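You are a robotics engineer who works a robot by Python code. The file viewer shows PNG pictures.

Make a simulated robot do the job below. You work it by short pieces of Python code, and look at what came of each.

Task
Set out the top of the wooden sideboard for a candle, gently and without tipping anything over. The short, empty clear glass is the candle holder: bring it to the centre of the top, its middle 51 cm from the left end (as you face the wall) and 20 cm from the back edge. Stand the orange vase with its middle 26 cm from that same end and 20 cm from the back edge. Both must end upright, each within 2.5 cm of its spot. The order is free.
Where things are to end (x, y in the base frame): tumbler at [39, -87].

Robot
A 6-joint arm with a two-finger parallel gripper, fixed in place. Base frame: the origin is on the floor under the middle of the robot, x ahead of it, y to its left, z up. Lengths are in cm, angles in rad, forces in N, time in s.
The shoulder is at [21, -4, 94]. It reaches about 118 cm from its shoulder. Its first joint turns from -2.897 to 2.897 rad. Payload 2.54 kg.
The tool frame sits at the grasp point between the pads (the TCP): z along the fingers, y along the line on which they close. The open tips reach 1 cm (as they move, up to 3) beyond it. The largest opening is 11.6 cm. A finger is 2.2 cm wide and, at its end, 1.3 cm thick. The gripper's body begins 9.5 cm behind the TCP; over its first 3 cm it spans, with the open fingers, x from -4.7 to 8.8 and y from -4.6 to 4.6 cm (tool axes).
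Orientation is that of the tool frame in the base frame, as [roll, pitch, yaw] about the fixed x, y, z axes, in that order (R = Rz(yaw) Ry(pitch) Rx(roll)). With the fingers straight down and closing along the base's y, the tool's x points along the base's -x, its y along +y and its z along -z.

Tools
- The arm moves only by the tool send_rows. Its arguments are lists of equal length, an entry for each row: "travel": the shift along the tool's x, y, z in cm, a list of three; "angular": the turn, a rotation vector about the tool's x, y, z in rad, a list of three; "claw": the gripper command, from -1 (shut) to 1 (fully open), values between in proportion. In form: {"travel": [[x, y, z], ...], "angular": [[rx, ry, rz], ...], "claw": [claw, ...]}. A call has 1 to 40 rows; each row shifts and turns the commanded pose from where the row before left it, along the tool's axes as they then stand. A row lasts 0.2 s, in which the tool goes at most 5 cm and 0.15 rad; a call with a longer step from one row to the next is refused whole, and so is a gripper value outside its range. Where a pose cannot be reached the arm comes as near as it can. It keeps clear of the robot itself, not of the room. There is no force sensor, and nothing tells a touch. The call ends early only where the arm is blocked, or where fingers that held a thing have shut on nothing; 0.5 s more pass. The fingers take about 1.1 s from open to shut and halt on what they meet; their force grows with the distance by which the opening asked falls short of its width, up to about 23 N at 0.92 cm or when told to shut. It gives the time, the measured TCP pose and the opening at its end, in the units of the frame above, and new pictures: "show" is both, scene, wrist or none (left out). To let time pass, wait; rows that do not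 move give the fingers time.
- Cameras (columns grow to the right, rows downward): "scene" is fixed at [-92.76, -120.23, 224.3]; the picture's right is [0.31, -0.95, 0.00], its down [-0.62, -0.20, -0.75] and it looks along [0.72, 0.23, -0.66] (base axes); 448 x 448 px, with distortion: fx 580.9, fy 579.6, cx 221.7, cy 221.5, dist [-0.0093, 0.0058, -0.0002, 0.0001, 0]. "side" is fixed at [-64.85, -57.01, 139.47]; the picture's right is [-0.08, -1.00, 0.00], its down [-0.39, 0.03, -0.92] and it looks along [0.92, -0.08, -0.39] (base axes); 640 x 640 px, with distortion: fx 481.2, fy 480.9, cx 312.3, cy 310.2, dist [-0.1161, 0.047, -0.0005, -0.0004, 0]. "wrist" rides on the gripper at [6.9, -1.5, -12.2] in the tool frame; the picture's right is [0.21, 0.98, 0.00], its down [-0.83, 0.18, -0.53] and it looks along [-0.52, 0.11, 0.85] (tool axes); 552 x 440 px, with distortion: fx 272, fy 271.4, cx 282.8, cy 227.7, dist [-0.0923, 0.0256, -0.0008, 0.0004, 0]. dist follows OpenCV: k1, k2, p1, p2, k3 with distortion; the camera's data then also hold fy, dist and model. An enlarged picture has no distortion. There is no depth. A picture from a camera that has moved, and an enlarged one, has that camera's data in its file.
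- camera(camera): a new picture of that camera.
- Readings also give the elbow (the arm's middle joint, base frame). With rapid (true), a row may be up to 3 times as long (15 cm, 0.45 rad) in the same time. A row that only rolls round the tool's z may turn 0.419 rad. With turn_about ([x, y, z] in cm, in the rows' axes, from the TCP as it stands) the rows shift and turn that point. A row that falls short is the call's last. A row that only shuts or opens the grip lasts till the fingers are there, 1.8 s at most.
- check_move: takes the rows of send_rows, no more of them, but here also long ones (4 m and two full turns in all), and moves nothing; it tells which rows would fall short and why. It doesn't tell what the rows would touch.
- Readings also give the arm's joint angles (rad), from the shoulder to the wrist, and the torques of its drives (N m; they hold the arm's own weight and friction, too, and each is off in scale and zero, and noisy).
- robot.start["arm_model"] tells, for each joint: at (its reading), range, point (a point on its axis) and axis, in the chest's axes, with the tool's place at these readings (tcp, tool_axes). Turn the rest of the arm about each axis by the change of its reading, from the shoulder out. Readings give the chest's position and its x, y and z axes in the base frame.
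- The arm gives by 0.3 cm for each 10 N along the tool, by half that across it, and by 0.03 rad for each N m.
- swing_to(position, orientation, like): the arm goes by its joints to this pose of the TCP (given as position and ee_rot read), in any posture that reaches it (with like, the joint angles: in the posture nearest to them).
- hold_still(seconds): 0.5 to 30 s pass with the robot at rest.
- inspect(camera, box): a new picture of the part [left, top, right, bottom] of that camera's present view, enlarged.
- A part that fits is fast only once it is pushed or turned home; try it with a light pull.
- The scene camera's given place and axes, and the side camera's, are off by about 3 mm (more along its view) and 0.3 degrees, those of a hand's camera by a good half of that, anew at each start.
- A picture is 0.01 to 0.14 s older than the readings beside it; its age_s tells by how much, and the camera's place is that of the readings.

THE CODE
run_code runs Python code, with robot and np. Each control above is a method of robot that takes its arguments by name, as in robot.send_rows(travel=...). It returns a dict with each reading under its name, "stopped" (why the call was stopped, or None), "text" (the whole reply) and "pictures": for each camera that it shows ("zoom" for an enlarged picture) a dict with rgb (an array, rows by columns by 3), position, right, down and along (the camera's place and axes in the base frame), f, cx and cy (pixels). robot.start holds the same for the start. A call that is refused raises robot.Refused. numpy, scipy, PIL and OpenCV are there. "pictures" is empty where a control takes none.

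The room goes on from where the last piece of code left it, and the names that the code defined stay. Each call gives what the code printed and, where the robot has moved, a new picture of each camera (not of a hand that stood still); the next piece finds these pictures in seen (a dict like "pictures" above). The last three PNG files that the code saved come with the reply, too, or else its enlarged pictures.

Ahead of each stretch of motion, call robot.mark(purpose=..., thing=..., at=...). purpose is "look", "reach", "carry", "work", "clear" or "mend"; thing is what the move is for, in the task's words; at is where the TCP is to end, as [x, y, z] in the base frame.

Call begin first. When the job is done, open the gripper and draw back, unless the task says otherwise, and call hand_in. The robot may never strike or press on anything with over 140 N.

Request:
begin()

```text
The code runs in /workdir/runs/start0.
time: 0.0
position: [44.32, -14.37, 113.51]
ee_rot: [-3.141, 0.0, -3.141]
gripper_width: 11.61
joint angles: [0.421, -0.553, 0.0, 1.407, 0.0, 1.571, -0.421]
joint torques: [0.35, 0.78, -1.39, -15.15, -0.1, 0.04, 0.15]
elbow: [-0.35, 5.64, 131.97]
chest position: [21.07, 0.0, 93.87]
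chest axes: [[1.0, 0.0, -0.0004], [0.0, 1.0, 0.0002], [0.0004, -0.0002, 1.0]]
at 0 s; pictures: scene, wrist, side
```

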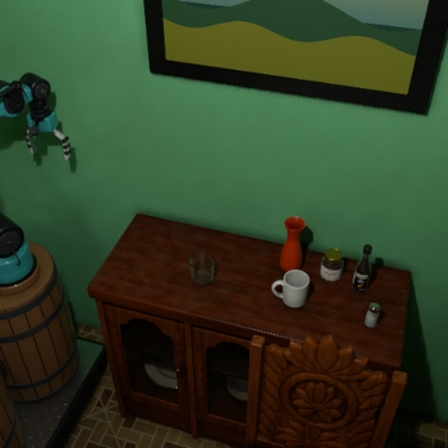

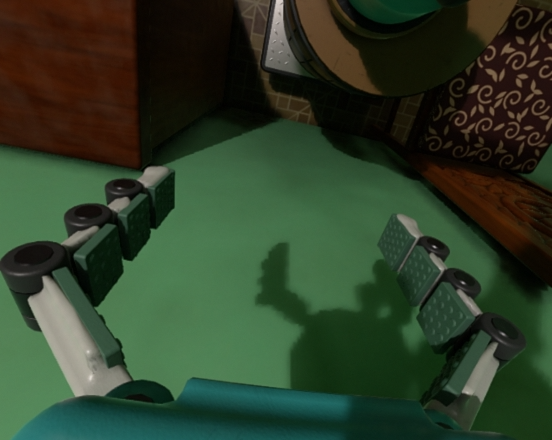

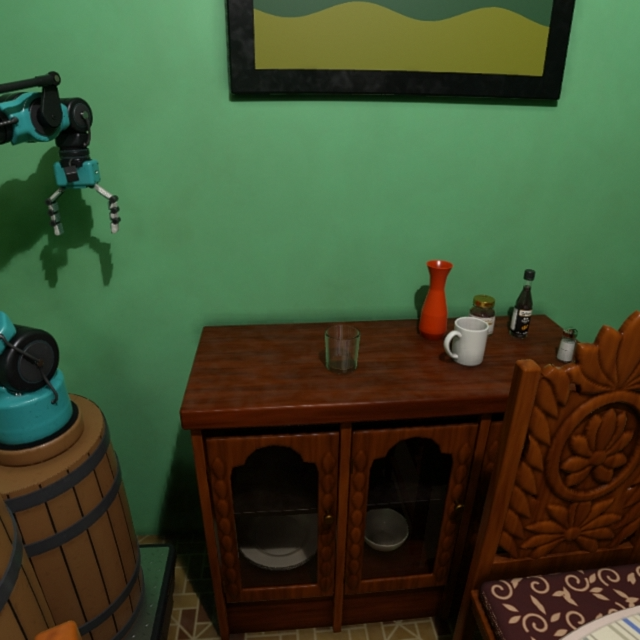

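```python
import json
s=robot.start
for k,v in s.items():
    if k!='pictures': print(k, v)
for k,v in s['pictures'].items():
    print(k,{a:b for a,b in v.items() if a!='rgb'})
from PIL import Image
z1=robot.inspect(camera='side',box=[290,230,560,400])
z2=robot.inspect(camera='scene',box=[170,200,390,340])
for n,z in (('z1',z1),('z2',z2)):
    p=z['pictures']['zoom']; print({a:b for a,b in p.items() if a!='rgb'},p['rgb'].shape)
    Image.fromarray(p['rgb']).save(n+'.png')
```

```text
stopped None
text time: 0.0
position: [44.32, -14.37, 113.51]
ee_rot: [-3.141, 0.0, -3.141]
gripper_width: 11.61
joint angles: [0.421, -0.553, 0.0, 1.407, 0.0, 1.571, -0.421]
joint torques: [0.35, 0.78, -1.39, -15.15, -0.1, 0.04, 0.15]
elbow: [-0.35, 5.64, 131.97]
chest position: [21.07, 0.0, 93.87]
chest axes: [[1.0, 0.0, -0.0004], [0.0, 1.0, 0.0002], [0.0004, -0.0002, 1.0]]
time 0.0
position [44.32, -14.37, 113.51]
ee_rot [-3.141, 0.0, -3.141]
gripper_width 11.61
joint angles [0.421, -0.553, 0.0, 1.407, 0.0, 1.571, -0.421]
joint torques [0.35, 0.78, -1.39, -15.15, -0.1, 0.04, 0.15]
elbow [-0.35, 5.64, 131.97]
chest position [21.07, 0.0, 93.87]
chest axes [[1.0, 0.0, -0.0004], [0.0, 1.0, 0.0002], [0.0004, -0.0002, 1.0]]
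arm_model {'at': [0.42115, -0.55257, 0.0, 1.40743, 0.0, 1.5708, -0.42115], 'range': [[-2.86234, 2.86234], [-0.90757, 1.46608], [0.0, 0.0], [0.48869, 2.9147], [-2.86234, 2.86234], [-2.00713, 2.00713], [-3.00197, 3.00197]], 'point': [[-0.03, -3.98, -15.92], [-0.04, -3.98, 0.08], [-6.44, -1.11, 11.44], [-21.38, 5.58, 37.96], [14.16, -10.34, 44.4], [23.29, -14.42, 44.41], [23.29, -14.43, 37.91]], 'axis': [[0.0004, -0.0002, -1.0], [0.0, 0.0, 0.0], [0.0, 0.0, 0.0], [0.0, 0.0, 0.0], [0.9127, -0.4087, 0.0005], [0.4087, 0.9127, -0.0001], [0.0005, -0.0003, -1.0]], 'slides': [False, False, False, False, False, False, False], 'tcp': [23.3, -14.43, 19.91], 'tool_axes': [[-1.0, 0.0, -0.0005], [0.0, 1.0, -0.0003], [0.0005, -0.0003, -1.0]]}
scene {'position': array([ -92.76, -120.23,  224.3 ]), 'right': array([ 0.3061, -0.952 ,  0.    ]), 'down': array([-0.6248, -0.2009, -0.7545]), 'along': array([ 0.7183,  0.231 , -0.6563]), 'f': 580.9, 'cx': 221.7, 'cy': 221.5, 'fy': 579.6, 'dist': array([-0.0093,  0.0058, -0.0002,  0.0001,  0.    ]), 'model': 'radial', 'age_s': 0.121}
wrist {'position': array([ 37.47, -16.04, 125.96]), 'right': array([-2.151e-01,  9.766e-01,  8.000e-04]), 'down': array([0.8268, 0.1816, 0.5325]), 'along': array([ 0.5198,  0.1152, -0.8465]), 'f': 272.0, 'cx': 282.8, 'cy': 227.7, 'fy': 271.4, 'dist': array([-0.0923,  0.0256, -0.0008,  0.0004,  0.    ]), 'model': 'radial', 'age_s': 0.112}
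side {'position': array([-64.85, -57.01, 139.47]), 'right': array([-0.0823, -0.9966,  0.    ]), 'down': array([-0.3932,  0.0325, -0.9189]), 'along': array([ 0.9158, -0.0756, -0.3945]), 'f': 481.2, 'cx': 312.3, 'cy': 310.2, 'fy': 480.9, 'dist': array([-0.1161,  0.047 , -0.0005, -0.0004,  0.    ]), 'model': 'radial', 'age_s': 0.121}
{'position': array([-64.85, -57.01, 139.47]), 'right': array([-0.0823, -0.9966,  0.    ]), 'down': array([-0.3932,  0.0325, -0.9189]), 'along': array([ 0.9158, -0.0756, -0.3945]), 'f': 1105.6, 'cx': 51.3, 'cy': 308.2, 'age_s': 0.121} (640, 640, 3)
{'position': array([ -92.76, -120.23,  224.3 ]), 'right': array([ 0.3061, -0.952 ,  0.    ]), 'down': array([-0.6248, -0.2009, -0.7545]), 'along': array([ 0.7183,  0.231 , -0.6563]), 'f': 1181.8, 'cx': 105.2, 'cy': 124.9, 'age_s': 0.121} (448, 448, 3)
at 0 s; pictures: z1.png, z2.png
```

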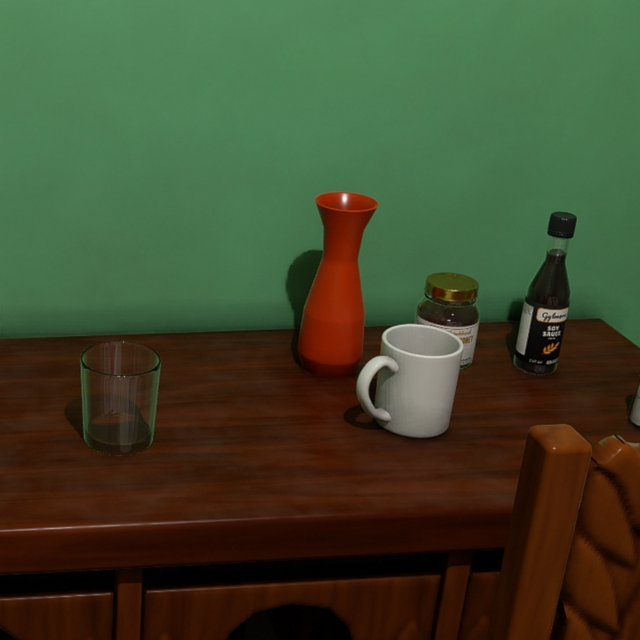

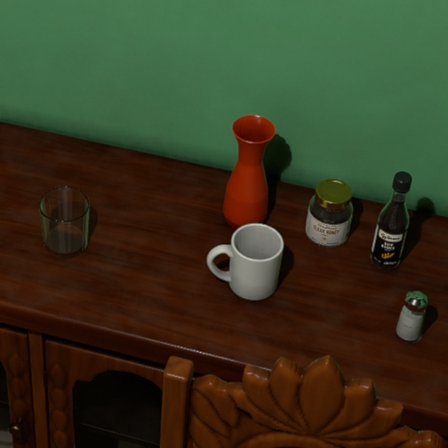

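```python
import cv2
Z={}
def zoom(name,cam,box,save=True,scale=None):
    p=robot.inspect(camera=cam,box=box)['pictures']['zoom']; Z[name]=p
    im=Image.fromarray(p['rgb'])
    if save: im.save(name+'.png')
    return p
def ray(p,u,v):
    if 'dist' in p:
        K=np.array([[p['f'],0,p['cx']],[0,p.get('fy',p['f']),p['cy']],[0,0,1]])
        x,y=cv2.undistortPoints(np.array([[[u,v]]],float),K,np.array(p['dist']))[0,0]
    else:
        x=(u-p['cx'])/p['f']; y=(v-p['cy'])/p.get('fy',p['f'])
    d=x*np.array(p['right'])+y*np.array(p['down'])+np.array(p['along'])
    return np.array(p['position'],float),d/np.linalg.norm(d)
def proj(p,P):
    P=np.atleast_2d(P)-np.array(p['position'])
    c=np.stack([P@p['right'],P@p['down'],P@p['along']],1)
    K=np.array([[p['f'],0,p['cx']],[0,p.get('fy',p['f']),p['cy']],[0,0,1]])
    return cv2.projectPoints(c,np.zeros(3),np.zeros(3),K,np.array(p.get('dist',np.zeros(5)),float))[0][:,0]
def tri(*obs):
    A=np.zeros((3,3));b=np.zeros(3);R=[]
    for p,u,v in obs:
        o,d=ray(p,u,v);M=np.eye(3)-np.outer(d,d);A+=M;b+=M@o;R.append((o,M))
    X=np.linalg.solve(A,b)
    return X,[float(np.linalg.norm(M@(X-o))) for o,M in R]
def onz(p,u,v,z):
    o,d=ray(p,u,v);return o+d*(z-o[2])/d[2]
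zoom('gs','side',[292,295,402,405]); zoom('gc','scene',[165,232,241,308]); zoom('vs','side',[380,245,490,355])
```

```text
at 0 s; pictures: gs.png, gc.png, vs.png
```

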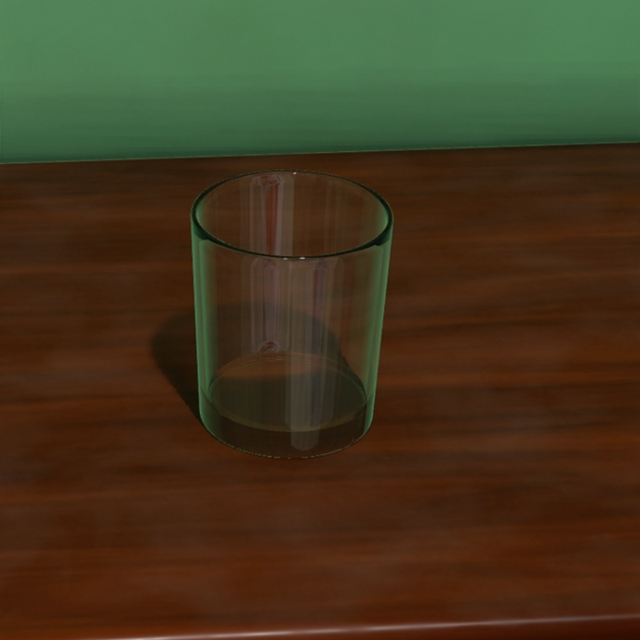

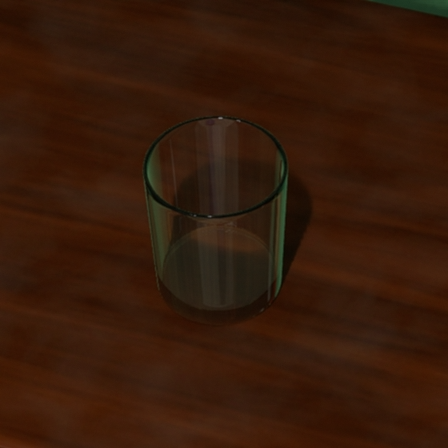

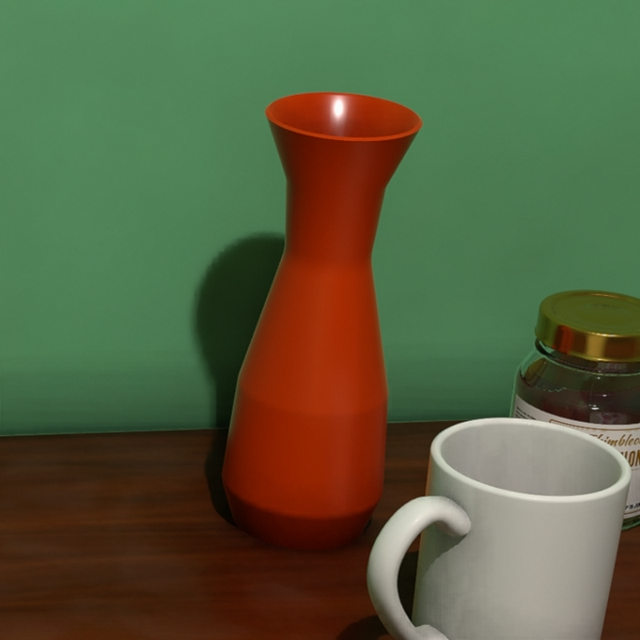

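```python
zoom('vc','scene',[252,208,332,288]); zoom('ls','side',[140,310,270,440]); zoom('lc','scene',[70,205,170,305])
```

```text
at 0 s; pictures: vc.png, ls.png, lc.png
```

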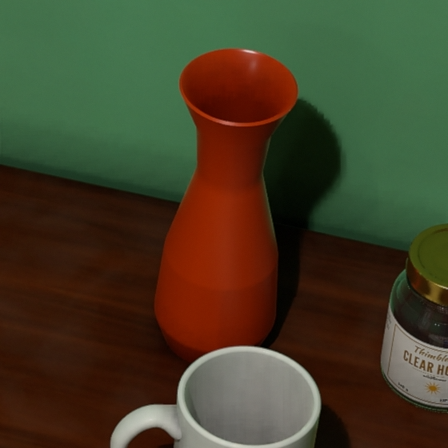

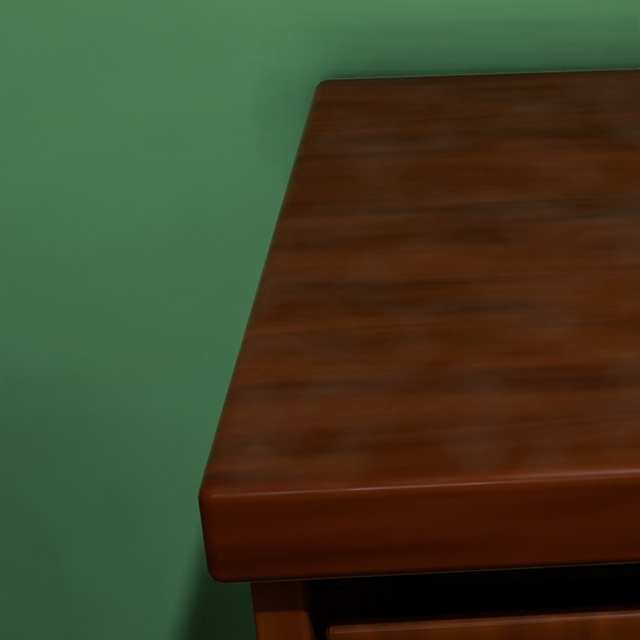

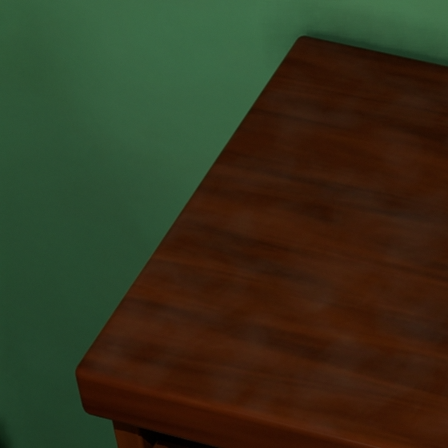

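```python
np.set_printoptions(precision=2,suppress=True)
Z['z1']=z1['pictures']['zoom'];Z['z2']=z2['pictures']['zoom']
print('glass rim',tri((Z['gs'],292.5,214.5),(Z['gc'],216,167.5)))
print('vase rim',tri((Z['vs'],343.5,116.5),(Z['vc'],239,87.5)))
print('BL',tri((Z['ls'],317,80),(Z['lc'],300,35)))
print('FL',tri((Z['ls'],199,492),(Z['lc'],75,371)))
print('mug rim',tri((Z['z1'],422.5,341),(Z['z2'],257.5,242)))
print('honey top',tri((Z['z1'],452,281),(Z['z2'],334,190)))
print('soy top',tri((Z['z1'],563.5,215),(Z['z2'],403,177)))
S=s['pictures']['side'];C=s['pictures']['scene'];W0=s['pictures']['wrist']
print('BR',tri((S,545,314),(C,410,269)))
zoom('rs','side',[470,260,640,430]); zoom('rc','scene',[310,235,440,365]);zoom('hs','side',[0,60,190,250])
```

```text
glass rim (array([ 33.36, -72.49,  90.98]), [0.5855986221577325, 0.5855986221577292])
vase rim (array([ 47.98, -99.27, 101.96]), [0.5850641905703722, 0.5850641905703979])
BL (array([ 58.55, -37.08,  81.97]), [0.764342729846939, 0.7643427298469523])
FL (array([ 18.24, -37.05,  81.65]), [0.6392115313976421, 0.6392115313976638])
mug rim (array([  34.47, -103.81,   91.24]), [0.5105546504477156, 0.5105546504477108])
honey top (array([  49.06, -113.13,   91.72]), [0.5426796125010918, 0.5426796125010747])
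soy top (array([  45.76, -123.1 ,  100.53]), [0.5606598648406237, 0.5606598648406382])
BR (array([  59.75, -138.82,   81.73]), [0.3084897451933733, 0.3084897451933719])
at 0 s; pictures: rs.png, rc.png, hs.png
```

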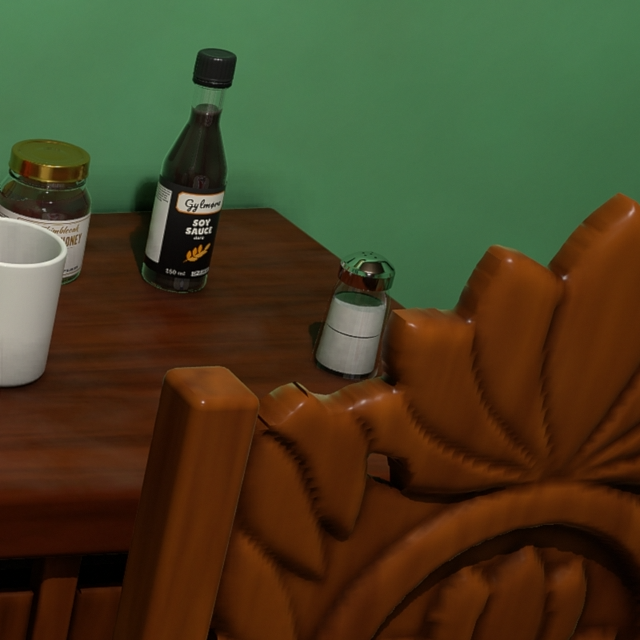

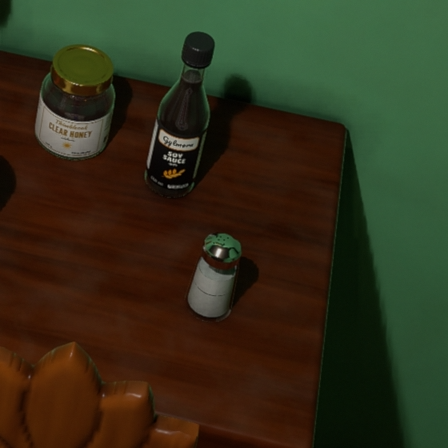

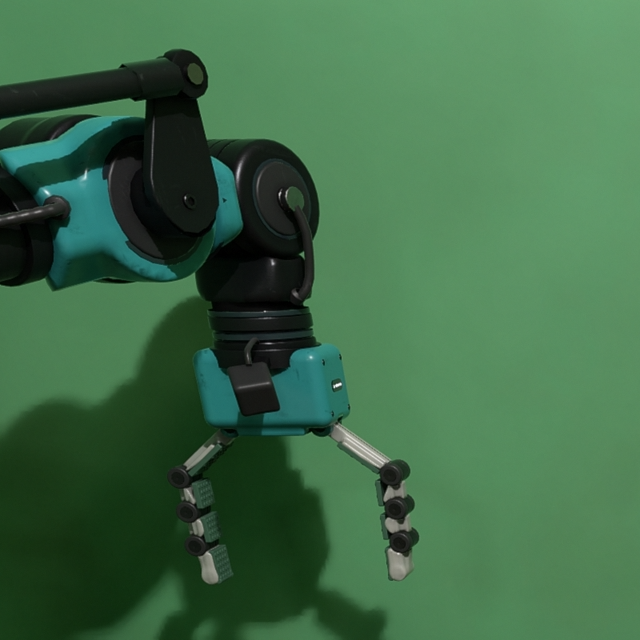

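```python
zoom('w1','wrist',[0,120,200,320]); zoom('w2','wrist',[350,190,550,390]); zoom('hs2','side',[35,150,135,250])
for n in ('w1','w2'): print({a:b for a,b in Z[n].items() if a!='rgb'},Z[n]['rgb'].shape)
```

```text
{'position': array([ 37.47, -16.04, 125.96]), 'right': array([-0.22,  0.98,  0.  ]), 'down': array([0.83, 0.18, 0.53]), 'along': array([ 0.52,  0.12, -0.85]), 'f': 552.5, 'cx': 632.6, 'cy': 237.7, 'age_s': 0.112} (443, 552, 3)
{'position': array([ 37.47, -16.04, 125.96]), 'right': array([-0.22,  0.98,  0.  ]), 'down': array([0.83, 0.18, 0.53]), 'along': array([ 0.52,  0.12, -0.85]), 'f': 552.7, 'cx': -81.1, 'cy': 82.0, 'age_s': 0.112} (443, 552, 3)
at 0 s; pictures: w1.png, w2.png, hs2.png
```

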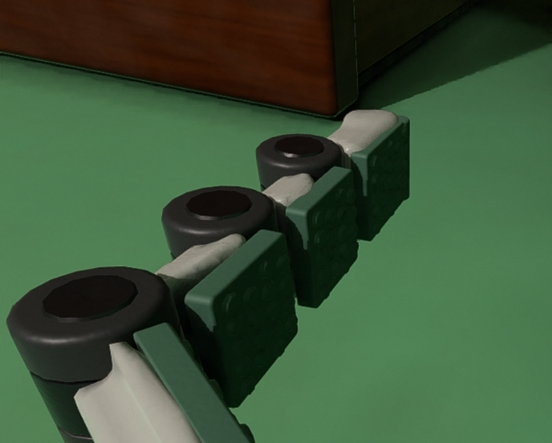

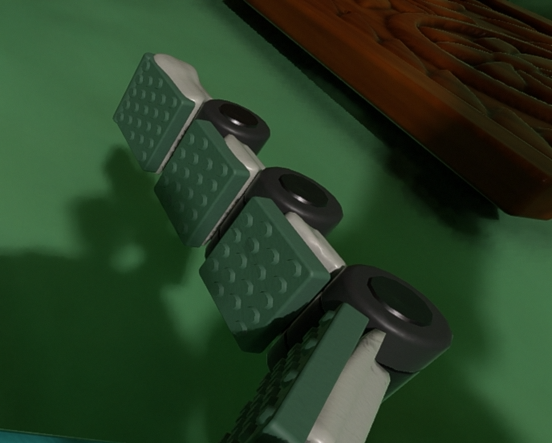

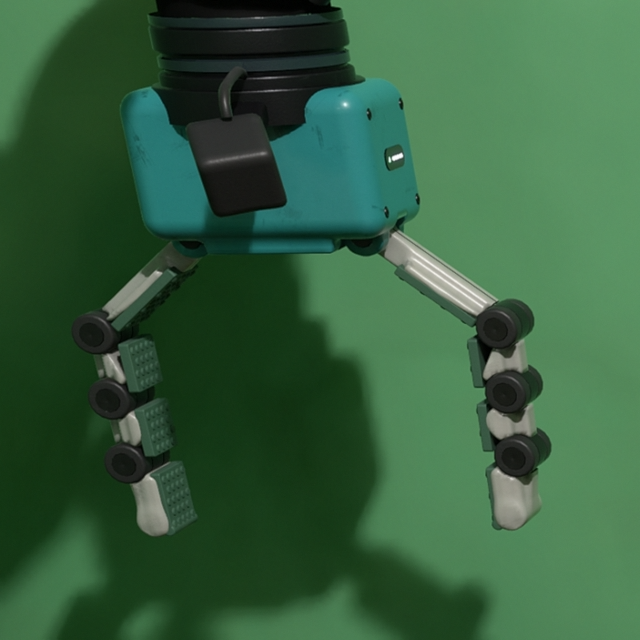

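```python
from scipy.spatial.transform import Rotation as Rot, Slerp
from scipy.optimize import least_squares
R0=Rot.from_euler('xyz',s['ee_rot']).as_matrix();P0=np.array(s['position'])
def toolpt(p,u,v,ax,val):
    o,d=ray(p,u,v);o=R0.T@(o-P0);d=R0.T@d
    return o+d*(val-o[ax])/d[ax]
for uv in [(148,54),(113,119),(182,101),(145,168),(197,121),(155,186),(238,174),(190,243),(252,198),(200,270),(309,277),(243,348)]:
    print(uv,toolpt(Z['w2'],*uv,1,5.8))
for uv in [(409,119),(409,196),(366,156),(368,240),(283,233),(297,330),(213,304),(230,405)]:
    print(uv,toolpt(Z['w1'],*uv,1,-5.8))
print('side view of pads')
for q in [(1.1,5.8,1),(-1.1,5.8,1),(1.1,-5.8,1)]:
    print(q,proj(Z['hs2'],P0+R0@np.array(q)))
print('BL wrist+side',tri((Z['ls'],317,80),(Z['w1'],337,118)))
print('BL wrist+scene',tri((Z['lc'],300,35),(Z['w1'],337,118)))
for z in (81,81.5,82,82.5):
    print(z,onz(Z['w1'],337,118,z),onz(Z['w1'],331,0,z),onz(W0,135,2,z),onz(Z['w1'],0,52,z),'|',onz(Z['ls'],317,80,z),onz(Z['ls'],199,492,z),'|',onz(Z['lc'],300,35,z),onz(Z['lc'],75,371,z))
print('BR',tri((Z['rs'],273,208),(Z['rc'],347,123)))
```

```text
(148, 54) [1.16 5.8  0.31]
(113, 119) [-1.09  5.8   0.42]
(182, 101) [ 1.17  5.8  -1.91]
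(145, 168) [-0.87  5.8  -1.95]
(197, 121) [ 1.18  5.8  -2.7 ]
(155, 186) [-0.85  5.8  -2.62]
(238, 174) [ 1.23  5.8  -4.47]
(190, 243) [-0.72  5.8  -4.47]
(252, 198) [ 1.17  5.8  -5.06]
(200, 270) [-0.83  5.8  -5.08]
(309, 277) [ 1.17  5.8  -6.79]
(243, 348) [-0.79  5.8  -6.77]
(409, 119) [ 1.3 -5.8 -0. ]
(409, 196) [-0.8  -5.8   0.02]
(366, 156) [ 1.45 -5.8  -2.46]
(368, 240) [-0.5  -5.8  -2.53]
(283, 233) [ 1.54 -5.8  -5.48]
(297, 330) [-0.42 -5.8  -5.46]
(213, 304) [ 1.51 -5.8  -7.1 ]
(230, 405) [-0.21 -5.8  -7.22]
side view of pads
(1.1, 5.8, 1) [[177.27 559.58]]
(-1.1, 5.8, 1) [[200.78 545.08]]
(1.1, -5.8, 1) [[493.34 552.97]]
BL wrist+side (array([ 58.17, -36.41,  82.52]), [0.2030752064904256, 0.20307520649042743])
BL wrist+scene (array([ 59.09, -37.18,  80.66]), [0.17179356609645335, 0.1717935660964523])
81 [ 58.76 -36.91  81.  ] [ 49.23 -36.77  81.  ] [ 34.29 -37.07  81.  ] [ 58.85 -62.65  81.  ] | [ 61.77 -35.97  81.  ] [ 19.91 -36.2   81.  ] | [ 58.96 -37.39  81.  ] [ 18.27 -37.38  81.  ]
81.5 [ 58.53 -36.68  81.5 ] [ 49.1  -36.54  81.5 ] [ 34.32 -36.84  81.5 ] [ 58.62 -62.13  81.5 ] | [ 60.69 -36.15  81.5 ] [ 19.18 -36.38  81.5 ] | [ 58.43 -37.68  81.5 ] [ 17.89 -37.67  81.5 ]
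82 [ 58.29 -36.44  82.  ] [ 48.97 -36.31  82.  ] [ 34.36 -36.6   82.  ] [ 58.38 -61.61  82.  ] | [ 59.61 -36.33  82.  ] [ 18.46 -36.56  82.  ] | [ 57.9  -37.97  82.  ] [ 17.5  -37.96  82.  ]
82.5 [ 58.05 -36.21  82.5 ] [ 48.84 -36.07  82.5 ] [ 34.39 -36.37  82.5 ] [ 58.14 -61.09  82.5 ] | [ 58.53 -36.51  82.5 ] [ 17.73 -36.73  82.5 ] | [ 57.37 -38.26  82.5 ] [ 17.11 -38.25  82.5 ]
BR (array([  59.62, -139.09,   81.41]), [0.5580920859188626, 0.5580920859188504])
at 0 s; pictures: none, as the robot has not moved
```

```python
def width(p,uv1,uv2,c):
    out=[]
    for uv in (uv1,uv2):
        o,d=ray(p,*uv);t=((np.array(c)-o[:2])@d[:2])/(d[:2]@d[:2]);out.append(o+t*d)
    return np.linalg.norm((out[0]-out[1])[:2]).round(2),(out[0]+out[1])/2
print('glass top',width(Z['gs'],(191,214),(394,216),(33.4,-72)),width(Z['gc'],(144,167),(288,168),(33.4,-72)))
print('glass bot',width(Z['gs'],(200,417),(373,419),(33.4,-72)))
for a,b in [((265,111),(422,123)),((287,180),(386,187)),((284,250),(372,256)),((238,380),(388,392)),((222,474),(384,487)),((236,520),(366,527))]:
    print('vase',width(Z['vs'],a,b,(48,-98.8)))
print('handle',tri((Z['z1'],358,392),(Z['z2'],208,260)))
print('chair post',tri((Z['z1'],560,436),(Z['z2'],178,366)), tri((Z['rs'],622,194),(Z['rc'],72,343)))

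last=s
def pose(r): return np.array(r['position'],float),Rot.from_euler('xyz',r['ee_rot'])
def Rtool(az,tilt):
    # az: heading of approach (outward); tilt: from straight down, outward. tool x points inward/down
    h=np.array([np.cos(az),np.sin(az),0]);z=np.sin(tilt)*h+np.array([0,0,-np.cos(tilt)])
    x=-np.cos(tilt)*h+np.array([0,0,-np.sin(tilt)]);return Rot.from_matrix(np.stack([x,np.cross(z,x),z],1))
def azim(p): return np.arctan2(p[1]+3.98,p[0]-21.04)
def rows(P,R,Ps,Rs,claws):
    T=[];A=[]
    for p,r in zip(Ps,Rs):
        T.append(R.inv().apply(p-P).tolist());A.append((R.inv()*r).as_rotvec().tolist());P,R=p,r
    if np.isscalar(claws): claws=[claws]*len(T)
    return dict(travel=T,angular=A,claw=[float(c) for c in claws])
from scipy.interpolate import BSpline
def curve(ctrl,n,ease=(0.3,0.4)):
    ctrl=np.array(ctrl,float);k=min(3,len(ctrl)-1)
    kn=np.r_[[0]*k,np.linspace(0,1,len(ctrl)-k+1),[1]*k]
    pts=BSpline(kn,ctrl,k)(np.linspace(0,1,1000));L=np.r_[0,np.cumsum(np.linalg.norm(np.diff(pts,axis=0),axis=1))]
    t=(np.arange(n)+.5)/n;v=np.minimum(1,np.minimum(t/ease[0],(1-t)/ease[1]));u=np.cumsum(v)/v.sum()
    return np.stack([np.interp(u*L[-1],L,pts[:,i]) for i in range(3)],1),np.clip(u,0,1)
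def slerp(Ra,Rb,u): 
    return [Ra*Rot.from_rotvec((Ra.inv()*Rb).as_rotvec()*x) for x in u]
def info(r): print({k:r[k] for k in ('stopped','time','position','ee_rot','gripper_width','joint angles','joint torques')})
def maxstep(rw): print('n',len(rw['claw']),'max',np.linalg.norm(rw['travel'],axis=1).max().round(2),np.linalg.norm(rw['angular'],axis=1).max().round(3))
G=np.array([33.4,-71.9]);V=np.array([48,-98.8]);GT=np.array([39,-87.2]);VT=np.array([39,-62.3])
Rg=Rtool(azim(GT),0);Rv=Rtool(azim(V),np.radians(47))
P,R=pose(last)
Ps=[np.r_[G,98],np.r_[G,88],np.r_[GT,91],np.r_[GT,88],np.r_[GT,98],np.r_[V,96]-9*Rv.apply([0,0,1]),np.r_[V,96],np.r_[V,109],np.r_[VT,109],np.r_[VT,96],np.r_[VT,96]-14*Rv.apply([0,0,1])]
Rs=[Rg]*5+[Rv]*6
print(robot.check_move(**rows(P,R,Ps,Rs,1))['text'])
```

```text
glass top (np.float64(8.02), array([ 33.23, -72.04,  91.5 ])) (np.float64(7.99), array([ 33.55, -72.73,  90.16]))
glass bot (np.float64(7.07), array([ 33.27, -72.03,  82.26]))
vase (np.float64(6.78), array([ 47.92, -98.74, 102.4 ]))
vase (np.float64(4.32), array([ 47.96, -98.79,  99.26]))
vase (np.float64(3.88), array([ 47.98, -98.76,  95.93]))
vase (np.float64(6.75), array([ 47.93, -98.71,  89.37]))
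vase (np.float64(7.4), array([ 47.91, -98.71,  84.54]))
vase (np.float64(5.96), array([ 47.9 , -98.85,  82.28]))
handle (array([ 32.44, -96.75,  86.77]), [0.4219673721406826, 0.4219673721406682])
chair post (array([  1.8 , -99.75,  99.09]), [0.3065507844365961, 0.3065507844366013]) (array([   1.89, -118.23,  108.4 ]), [0.34067657442342864, 0.34067657442345334])
every row is in reach
at 0 s; pictures: scene, wrist, side
```

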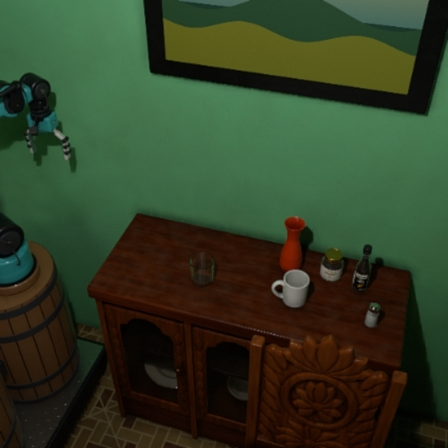

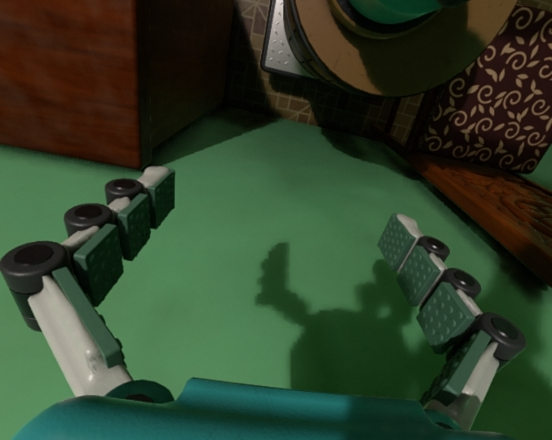

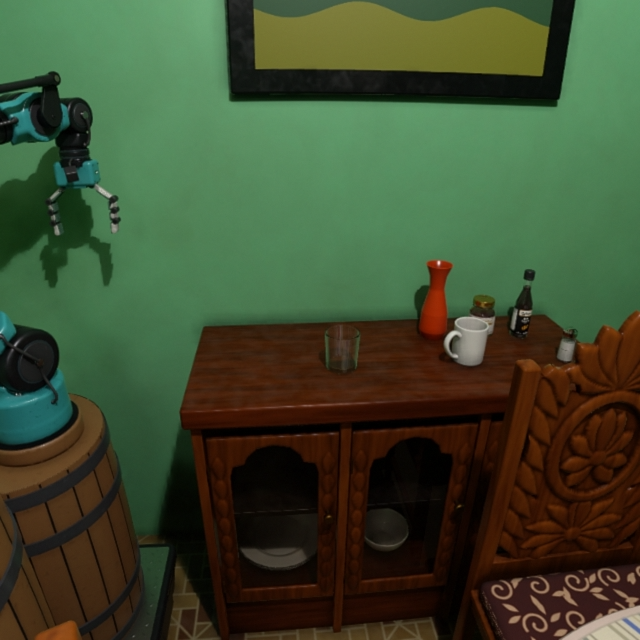

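```python
P,R=pose(last)
tgt=np.r_[G,97.0]
Ps,u=curve([P,[40,-40,110],np.r_[G[0],G[1]+1,106],tgt],22,(0.25,0.4))
rw=rows(P,R,Ps,slerp(R,Rg,u),1);maxstep(rw)
robot.mark(purpose='reach',thing='short clear glass',at=[G[0],G[1],88.0])
last=robot.send_rows(**rw);info(last);cmdP,cmdR=tgt,Rg
```

```text
n 22 max 4.21 0.091
{'stopped': None, 'time': 5.7, 'position': [33.34, -71.81, 97.37], 'ee_rot': [-3.142, 0.0, 1.784], 'gripper_width': 11.61, 'joint angles': [1.389, 0.49, 0.0, 1.859, -0.002, 1.571, -0.031], 'joint torques': [0.4, -30.74, -0.93, -14.89, -0.06, 0.11, 0.04]}
at 6 s; pictures: scene, wrist, side
```

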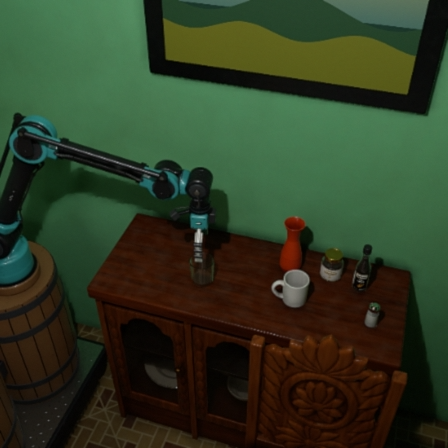

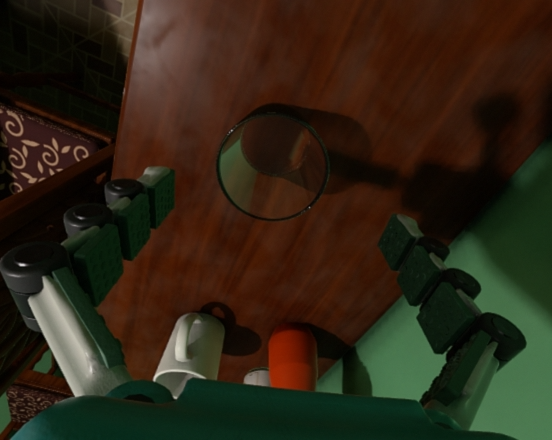

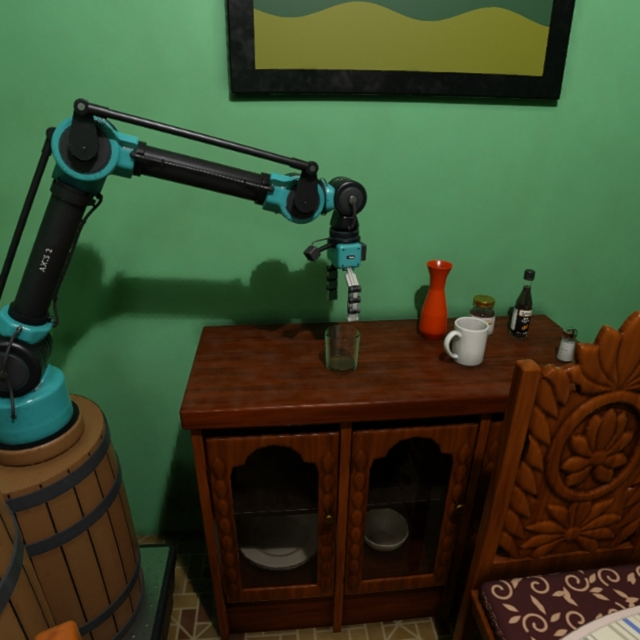

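```python
W1=seen['wrist']
zoom('wg','wrist',[190,85,360,245]);zoom('wv','wrist',[140,280,380,420])
def circ(p,uvs,z):
    Q=np.array([onz(p,u,v,z)[:2] for u,v in uvs])
    r=least_squares(lambda a:np.linalg.norm(Q-a[:2],axis=1)-a[2],np.r_[Q.mean(0),3]);return r.x,np.abs(r.fun).max().round(2)
for z in (90.5,91,91.5,92): print(z,circ(W1,[(216.5,166),(330,166),(273,111),(273,220)],z))
print(tri((W1,273,167),(Z['gs'],292.5,214.5)))
for z in (81.5,82,82.5): print(z,'front',onz(W1,141,5,z),onz(W1,113,160,z),'back',onz(W1,545,145,z),onz(W1,460,235,z),onz(W1,355,343,z))
```

```text
90.5 (array([ 32.83, -72.19,   4.16]), np.float64(0.01))
91 (array([ 32.77, -72.01,   4.05]), np.float64(0.01))
91.5 (array([ 32.71, -71.84,   3.94]), np.float64(0.01))
92 (array([ 32.65, -71.66,   3.83]), np.float64(0.01))
(array([ 32.57, -71.73,  91.77]), [0.22875713444808946, 0.228757134448045])
81.5 front [ 17.77 -66.32  81.5 ] [ 17.39 -81.27  81.5 ] back [ 59.28 -60.06  81.5 ] [ 58.94 -73.08  81.5 ] [ 58.7  -97.57  81.5 ]
82 front [ 18.  -66.3  82. ] [ 17.63 -80.99  82.  ] back [ 58.77 -60.16  82.  ] [ 58.43 -72.94  82.  ] [ 58.2 -97.   82. ]
82.5 front [ 18.23 -66.29  82.5 ] [ 17.86 -80.71  82.5 ] back [ 58.26 -60.26  82.5 ] [ 57.92 -72.81  82.5 ] [ 57.7  -96.43  82.5 ]
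at 6 s; pictures: wg.png, wv.png
```

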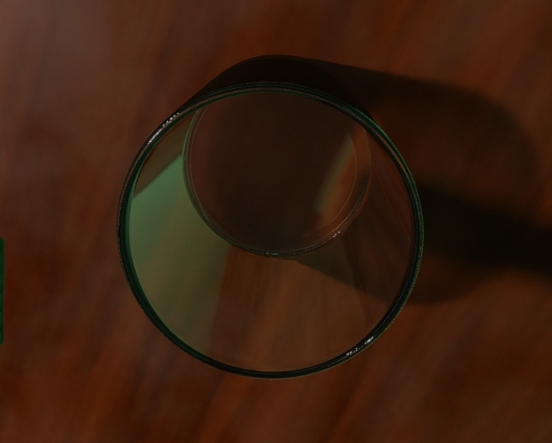

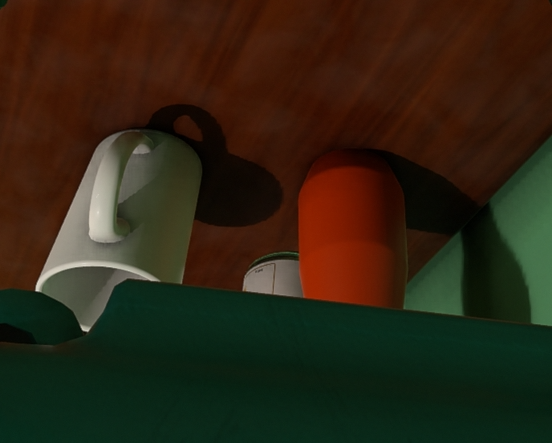

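```python
G=np.array([32.75,-71.85]);GT=np.array([38.7,-87.2]);VT=np.array([38.7,-62.3])
P,_=pose(last)
tgt=np.r_[G,89.0]
Ps,u=curve([P,np.r_[G,94.5],tgt],7,(0.3,0.5))
rw=rows(P,Rg,Ps,[Rg]*len(Ps),1);maxstep(rw)
robot.mark(purpose='reach',thing='short clear glass',at=tgt.tolist())
last=robot.send_rows(**rw);info(last)
if last['stopped'] is None and np.linalg.norm(pose(last)[0]-tgt)<0.6:
    last=robot.send_rows(travel=[[0,0,0]],angular=[[0,0,0]],claw=[0.15]);info(last)
```

```text
n 7 max 1.98 0.0
{'stopped': None, 'time': 7.3, 'position': [32.81, -71.88, 88.89], 'ee_rot': [-3.142, -0.002, 1.784], 'gripper_width': 11.61, 'joint angles': [1.398, 0.56, 0.0, 2.044, -0.002, 1.571, -0.04], 'joint torques': [0.04, -31.1, -1.23, -13.92, -0.15, 0.18, 0.16]}
{'stopped': None, 'time': 8.7, 'position': [32.78, -71.86, 88.94], 'ee_rot': [-3.139, 0.003, 1.783], 'gripper_width': 7.76, 'joint angles': [1.398, 0.557, 0.0, 2.046, 0.0, 1.566, -0.04], 'joint torques': [-0.1, -30.91, -1.3, -13.94, 0.13, 0.02, 0.12]}
at 9 s; pictures: scene, wrist, side
```

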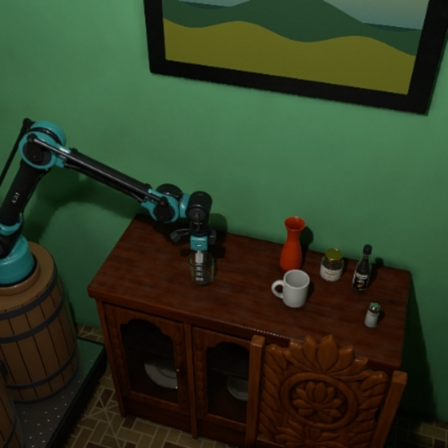

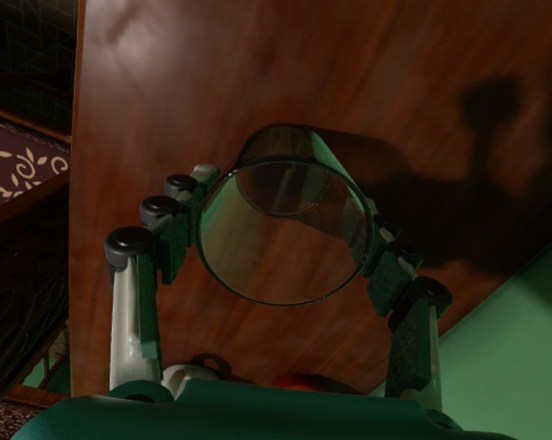

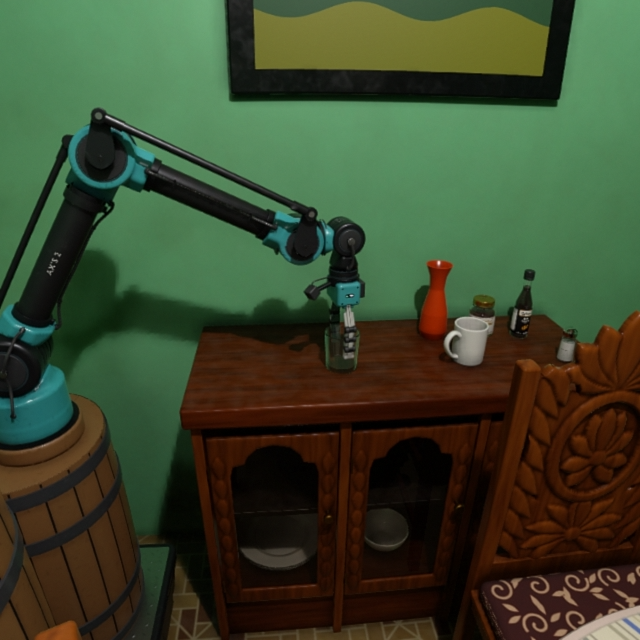

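```python
W2=seen['wrist']
c,_=circ(W2,[(195.5,232),(373,232),(284,156),(284,305)],91.4);print(c)
P,_=pose(last);off=P[:2]-c[:2];print(off)
off=np.clip(off,-0.5,0.5)
tgt=np.r_[GT+off,P[2]-0.1]
Ps,u=curve([P,P+[0,0,4],(P+tgt)/2+[0,0,4.5],tgt+[0,0,4.5],tgt+[0,0,0.7]],13,(0.3,0.4))
Ps=np.vstack([Ps,tgt+[0,0,0.4],tgt+[0,0,0.15],tgt])
rw=rows(P,Rg,Ps,[Rg]*len(Ps),0.15);maxstep(rw)
robot.mark(purpose='carry',thing='short clear glass',at=tgt.tolist())
last=robot.send_rows(**rw);info(last)
zoom('g2','side',[345,290,455,400]);
```

```text
[ 33.01 -71.99   4.  ]
[-0.23  0.13]
n 16 max 2.43 0.0
{'stopped': None, 'time': 12.3, 'position': [38.57, -87.22, 89.0], 'ee_rot': [-3.139, 0.003, 1.783], 'gripper_width': 7.76, 'joint angles': [1.363, 0.934, 0.0, 1.74, -0.002, 1.566, -0.003], 'joint torques': [-0.61, -40.95, -1.21, -14.07, 0.29, 0.0, 0.13]}
at 12 s; pictures: scene, wrist, side, g2.png
```

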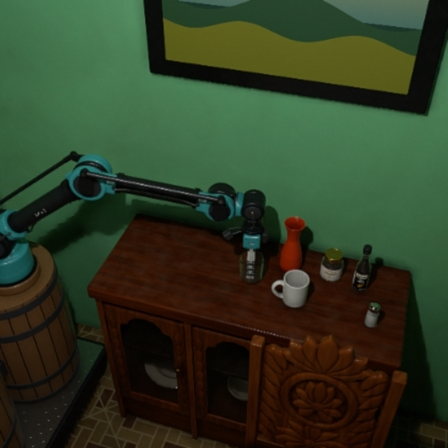

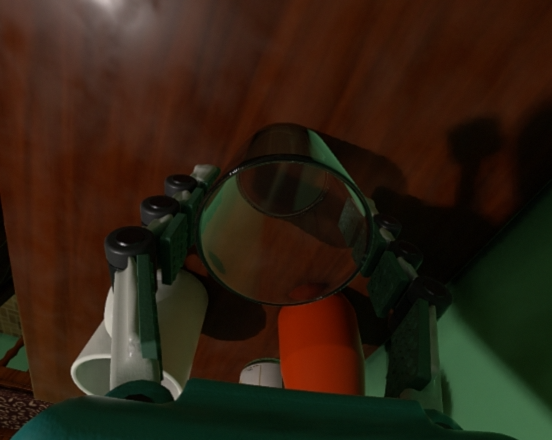

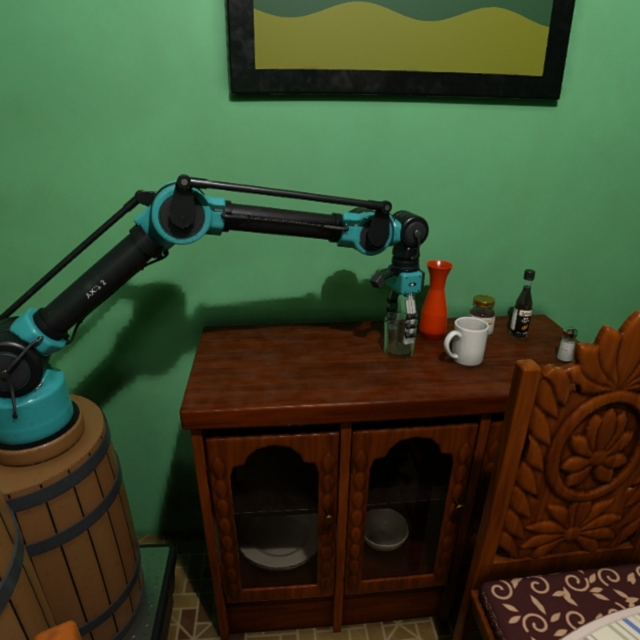

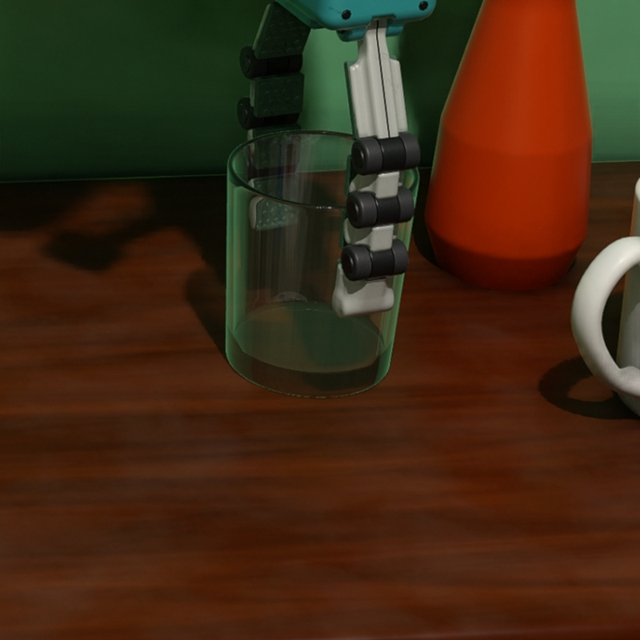

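```python
W3=seen['wrist']
def tang(obs):
    def f(a):
        out=[]
        for p,u,v in obs:
            o,d=ray(p,u,v);n=np.array([-d[1],d[0]]);n/=np.linalg.norm(n);out.append(abs(n@(a[:2]-o[:2]))-a[2])
        return out
    r=least_squares(f,[47.5,-98.7,3.7]);return r.x,r.fun
print(tang([(Z['vs'],222,474),(Z['vs'],384,487),(Z['wv'],299,200),(Z['wv'],405,205),(W3,278.5,318),(W3,357,322)]))
V=tang([(Z['vs'],222,474),(Z['vs'],384,487),(Z['wv'],299,200),(Z['wv'],405,205),(W3,278.5,318),(W3,357,322)])[0][:2]
# clearance model
def lathe(c,prof):
    zs=np.arange(prof[0][0],prof[-1][0]+.01,0.4);rs=np.interp(zs,*np.array(prof).T);th=np.linspace(0,2*np.pi,36,endpoint=False)
    return np.array([[c[0]+r*np.cos(t),c[1]+r*np.sin(t),z] for z,r in zip(zs,rs) for t in th])
vprof=[(82,3),(84.5,3.7),(89.4,3.38),(95.9,1.94),(99.3,2.16),(102.5,3.4)];gprof=[(82,3.55),(91.6,4)]
def clear(Pp,Rr,pts,w):
    q=Rr.inv().apply(pts-Pp);out={}
    B={'f+':([-1.4,w/2,-8],[1.4,w/2+2.4,2]),'f-':([-1.4,-w/2-2.4,-8],[1.4,-w/2,2]),'body':([-4.7,-5,-16],[9,5,-9.5]),'wrist':([-5.5,-5.5,-30],[5.5,5.5,-16])}
    for k,(lo,hi) in B.items():
        out[k]=np.linalg.norm(np.maximum(0,np.maximum(np.array(lo)-q,q-np.array(hi))),axis=1).min()
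    return np.array(list(out.values()))
Rv=Rtool(azim(V),np.radians(50))
P,_=pose(last);zv=Rv.apply([0,0,1])
grV=np.r_[V,97.3]-1.0*zv
preV=grV-6.5*np.array([zv[0],zv[1],0])/np.linalg.norm(zv[:2])+[0,0,3.0]
up=P+[0,0,7.0]
Ps1,_=curve([P,up],4,(0.6,0.01))
Ps2,u=curve([up,up+[0,0,4.5],preV+[-1.5,5,1.5],preV],10,(0.01,0.45))
t=(np.arange(10)+.5)/10;v=np.minimum(1,np.minimum(t/.2,(1-t)/.35));ur=np.cumsum(v)/v.sum()
Rs2=slerp(Rg,Rv,ur)
vp=lathe(V,vprof);gp=lathe(GT,gprof);mp=lathe((34,-103.5),[(82,4.3),(91.6,4.3)]);hp=lathe((48.6,-112.7),[(82,3.8),(92,3.3)])
for p,r in list(zip(Ps2,Rs2))+[((preV+grV)/2,Rv),(grV,Rv)]: print(p,clear(p,r,vp,10.4),clear(p,r,gp,10.4),clear(p,r,np.vstack([mp,hp]),10.4).min().round(1))
rw=rows(P,Rg,np.vstack([Ps1,Ps2]),[Rg]*4+Rs2,0.8);maxstep(rw)
```

```text
(array([ 47.22, -98.47,   3.63]), array([ 0.06,  0.04,  0.02, -0.  , -0.05, -0.05]))
[ 38.78 -87.2   97.5 ] [ 8.19 12.64  6.95 12.11] [ 4.1   4.05 15.28 21.78] 10.0
[ 39.4  -87.18  98.87] [ 8.32 12.27  8.73 14.27] [ 5.51  5.14 16.23 22.73] 10.4
[ 40.39 -87.26 100.02] [ 8.06 11.34 10.49 16.34] [ 6.81  6.12 16.62 23.13] 10.8
[ 41.61 -87.55 100.86] [ 7.4   9.89 11.74 17.86] [ 7.99  6.85 16.39 23.02] 11.2
[ 42.91 -88.16 101.34] [ 6.56  8.19 12.39 18.7 ] [ 9.02  7.27 15.4  22.29] 11.2
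[ 44.05 -89.15 101.43] [ 5.7   6.51 12.41 18.86] [ 9.81  7.36 13.76 20.91] 11.0
[ 44.72 -90.11 101.3 ] [ 4.98  5.32 12.21 18.71] [10.29  7.28 11.87 19.17] 10.4
[ 45.07 -90.85 101.12] [ 4.48  4.58 11.9  18.4 ] [10.6   7.31 10.38 17.75] 9.7
[ 45.23 -91.31 100.99] [ 4.19  4.21 11.65 18.15] [10.78  7.39  9.45 16.83] 9.3
[ 45.28 -91.47 100.94] [ 4.1   4.1  11.56 18.06] [10.83  7.43  9.14 16.52] 9.2
[ 46.15 -94.6   99.44] [ 3.08  3.08  8.11 14.61] [11.47  7.91  7.05 14.17] 6.6
[ 47.02 -97.73  97.94] [ 2.65  2.64  4.65 11.15] [12.22  8.85  5.56 12.42] 4.6
n 14 max 2.47 0.12
at 12 s; pictures: none, as the robot has not moved
```

```python
P,_=pose(last)
up=P+[0,0,6.5]
Ps1,_=curve([P,up],5,(0.45,0.35))
Ps1=np.vstack([P,Ps1])
rw=rows(P,Rg,Ps1,[Rg]*6,0.85);maxstep(rw)
robot.mark(purpose='clear',thing='short clear glass',at=up.tolist())
last=robot.send_rows(**rw);info(last)
P,_=pose(last)
grV=np.r_[V,97.2]-0.8*zv
Ps2,u=curve([P,P+[0.8,0,3],[45,-89,99.5],grV-3.5*np.array([zv[0],zv[1],-0.25]),grV],13,(0.25,0.45))
t=(np.arange(10)+.5)/10;v=np.minimum(1,np.minimum(t/.25,(1-t)/.35));ur=np.r_[np.cumsum(v)/v.sum(),1,1,1]
Rs2=slerp(Rg,Rv,ur)
for p,r in zip(Ps2,Rs2): print(p,clear(p,r,vp,10.7),clear(p,r,gp,10.7),clear(p,r,np.vstack([mp,hp]),10.7).min().round(1))
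```

```text
n 6 max 2.14 0.0
{'stopped': None, 'time': 14.5, 'position': [38.61, -87.18, 95.32], 'ee_rot': [-3.139, 0.002, 1.783], 'gripper_width': 10.73, 'joint angles': [1.361, 0.915, 0.0, 1.595, -0.002, 1.567, -0.003], 'joint torques': [0.02, -41.12, -1.25, -15.37, -0.17, -0.01, 0.15]}
[ 38.69 -87.18  95.61] [ 8.25 12.84  5.8  10.33] [ 2.42  2.41 13.41 19.91] 9.4
[ 39.04 -87.23  96.42] [ 8.53 12.78  6.91 11.85] [ 3.25  2.91 13.9  20.4 ] 9.4
[ 39.95 -87.49  97.57] [ 8.43 12.08  8.5  13.97] [ 4.52  3.7  14.32 20.82] 9.3
[ 41.48 -88.17  98.5 ] [ 7.57 10.39  9.5  15.42] [ 6.02  4.51 14.09 20.7 ] 9.1
[ 43.04 -89.23  98.9 ] [ 6.51  8.46  9.78 15.99] [ 7.36  4.84 12.84 19.75] 8.7
[ 44.35 -90.65  98.98] [ 5.43  6.47  9.51 15.93] [ 8.61  4.98 10.99 18.21] 8.2
[ 45.3  -92.33  98.89] [ 4.4   4.83  8.86 15.36] [ 9.8   5.65  8.88 16.25] 7.3
[ 45.96 -94.01  98.66] [ 3.65  3.74  7.83 14.33] [10.81  6.8   7.21 14.5 ] 6.2
[ 46.39 -95.41  98.39] [ 3.32  3.31  6.73 13.23] [11.4   7.65  6.24 13.25] 5.4
[ 46.69 -96.5   98.13] [ 3.1   3.08  5.75 12.25] [11.78  8.17  5.75 12.62] 4.9
[ 46.89 -97.27  97.91] [ 2.93  2.93  5.   11.5 ] [12.05  8.52  5.52 12.38] 4.6
[ 47.02 -97.73  97.76] [ 2.84  2.84  4.54 11.04] [12.2   8.71  5.39 12.24] 4.4
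[ 47.06 -97.88  97.71] [ 2.81  2.81  4.39 10.89] [12.25  8.77  5.33 12.19] 4.3
at 15 s; pictures: scene, wrist, side
```

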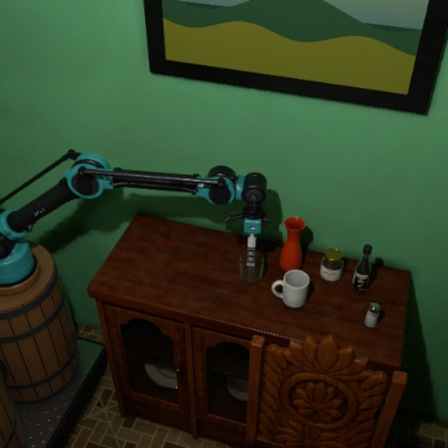

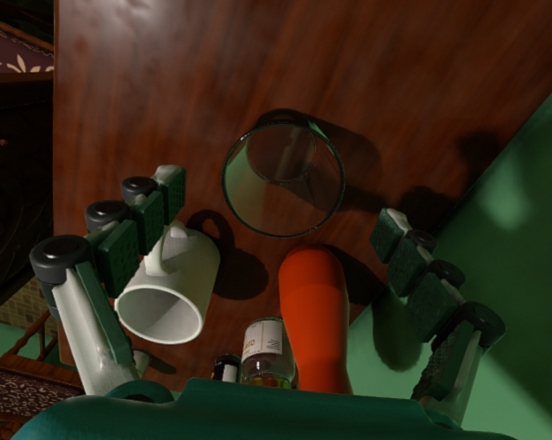

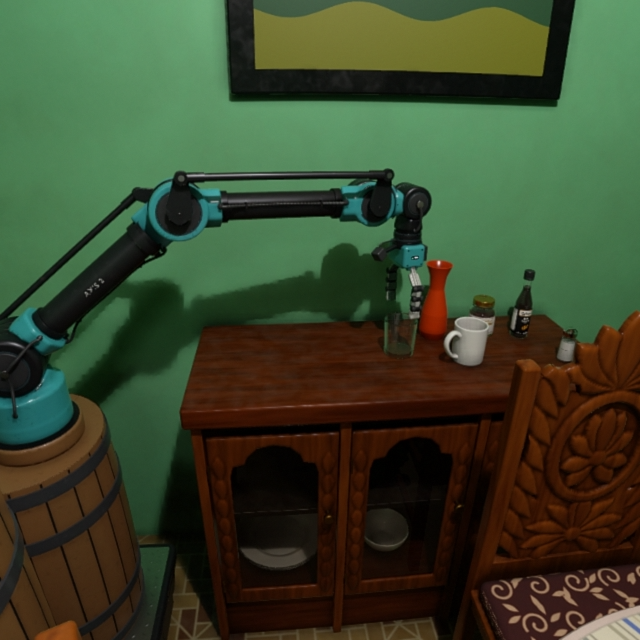

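```python
W4=seen['wrist'];print('glass',circ(W4,[(221.5,180),(346,180),(284,122),(284,238)],91.4))
print(tang([(Z['vs'],284,250),(Z['vs'],372,256),(W4,297,367),(W4,346,368)]))
rw=rows(P,Rg,Ps2,Rs2,0.85);maxstep(rw)
chk=robot.check_move(**rw)['text'];print(chk)
if 'every row' in chk:
    robot.mark(purpose='reach',thing='orange vase',at=grV.tolist())
    last=robot.send_rows(**rw);info(last)
    zoom('v2','side',[370,225,490,345]);
```

```text
glass (array([ 38.75, -87.27,   3.99]), np.float64(0.01))
(array([ 47.19, -98.47,   1.93]), array([-0., -0.,  0.,  0.]))
n 13 max 1.93 0.123
every row is in reach
{'stopped': None, 'time': 17.6, 'position': [46.95, -97.67, 97.7], 'ee_rot': [3.139, 0.871, 1.836], 'gripper_width': 10.73, 'joint angles': [1.302, 0.763, 0.0, 1.892, 0.0, 0.696, 0.002], 'joint torques': [0.0, -38.03, -1.36, -16.55, -0.19, -1.32, 0.18]}
at 18 s; pictures: scene, wrist, side, v2.png
```

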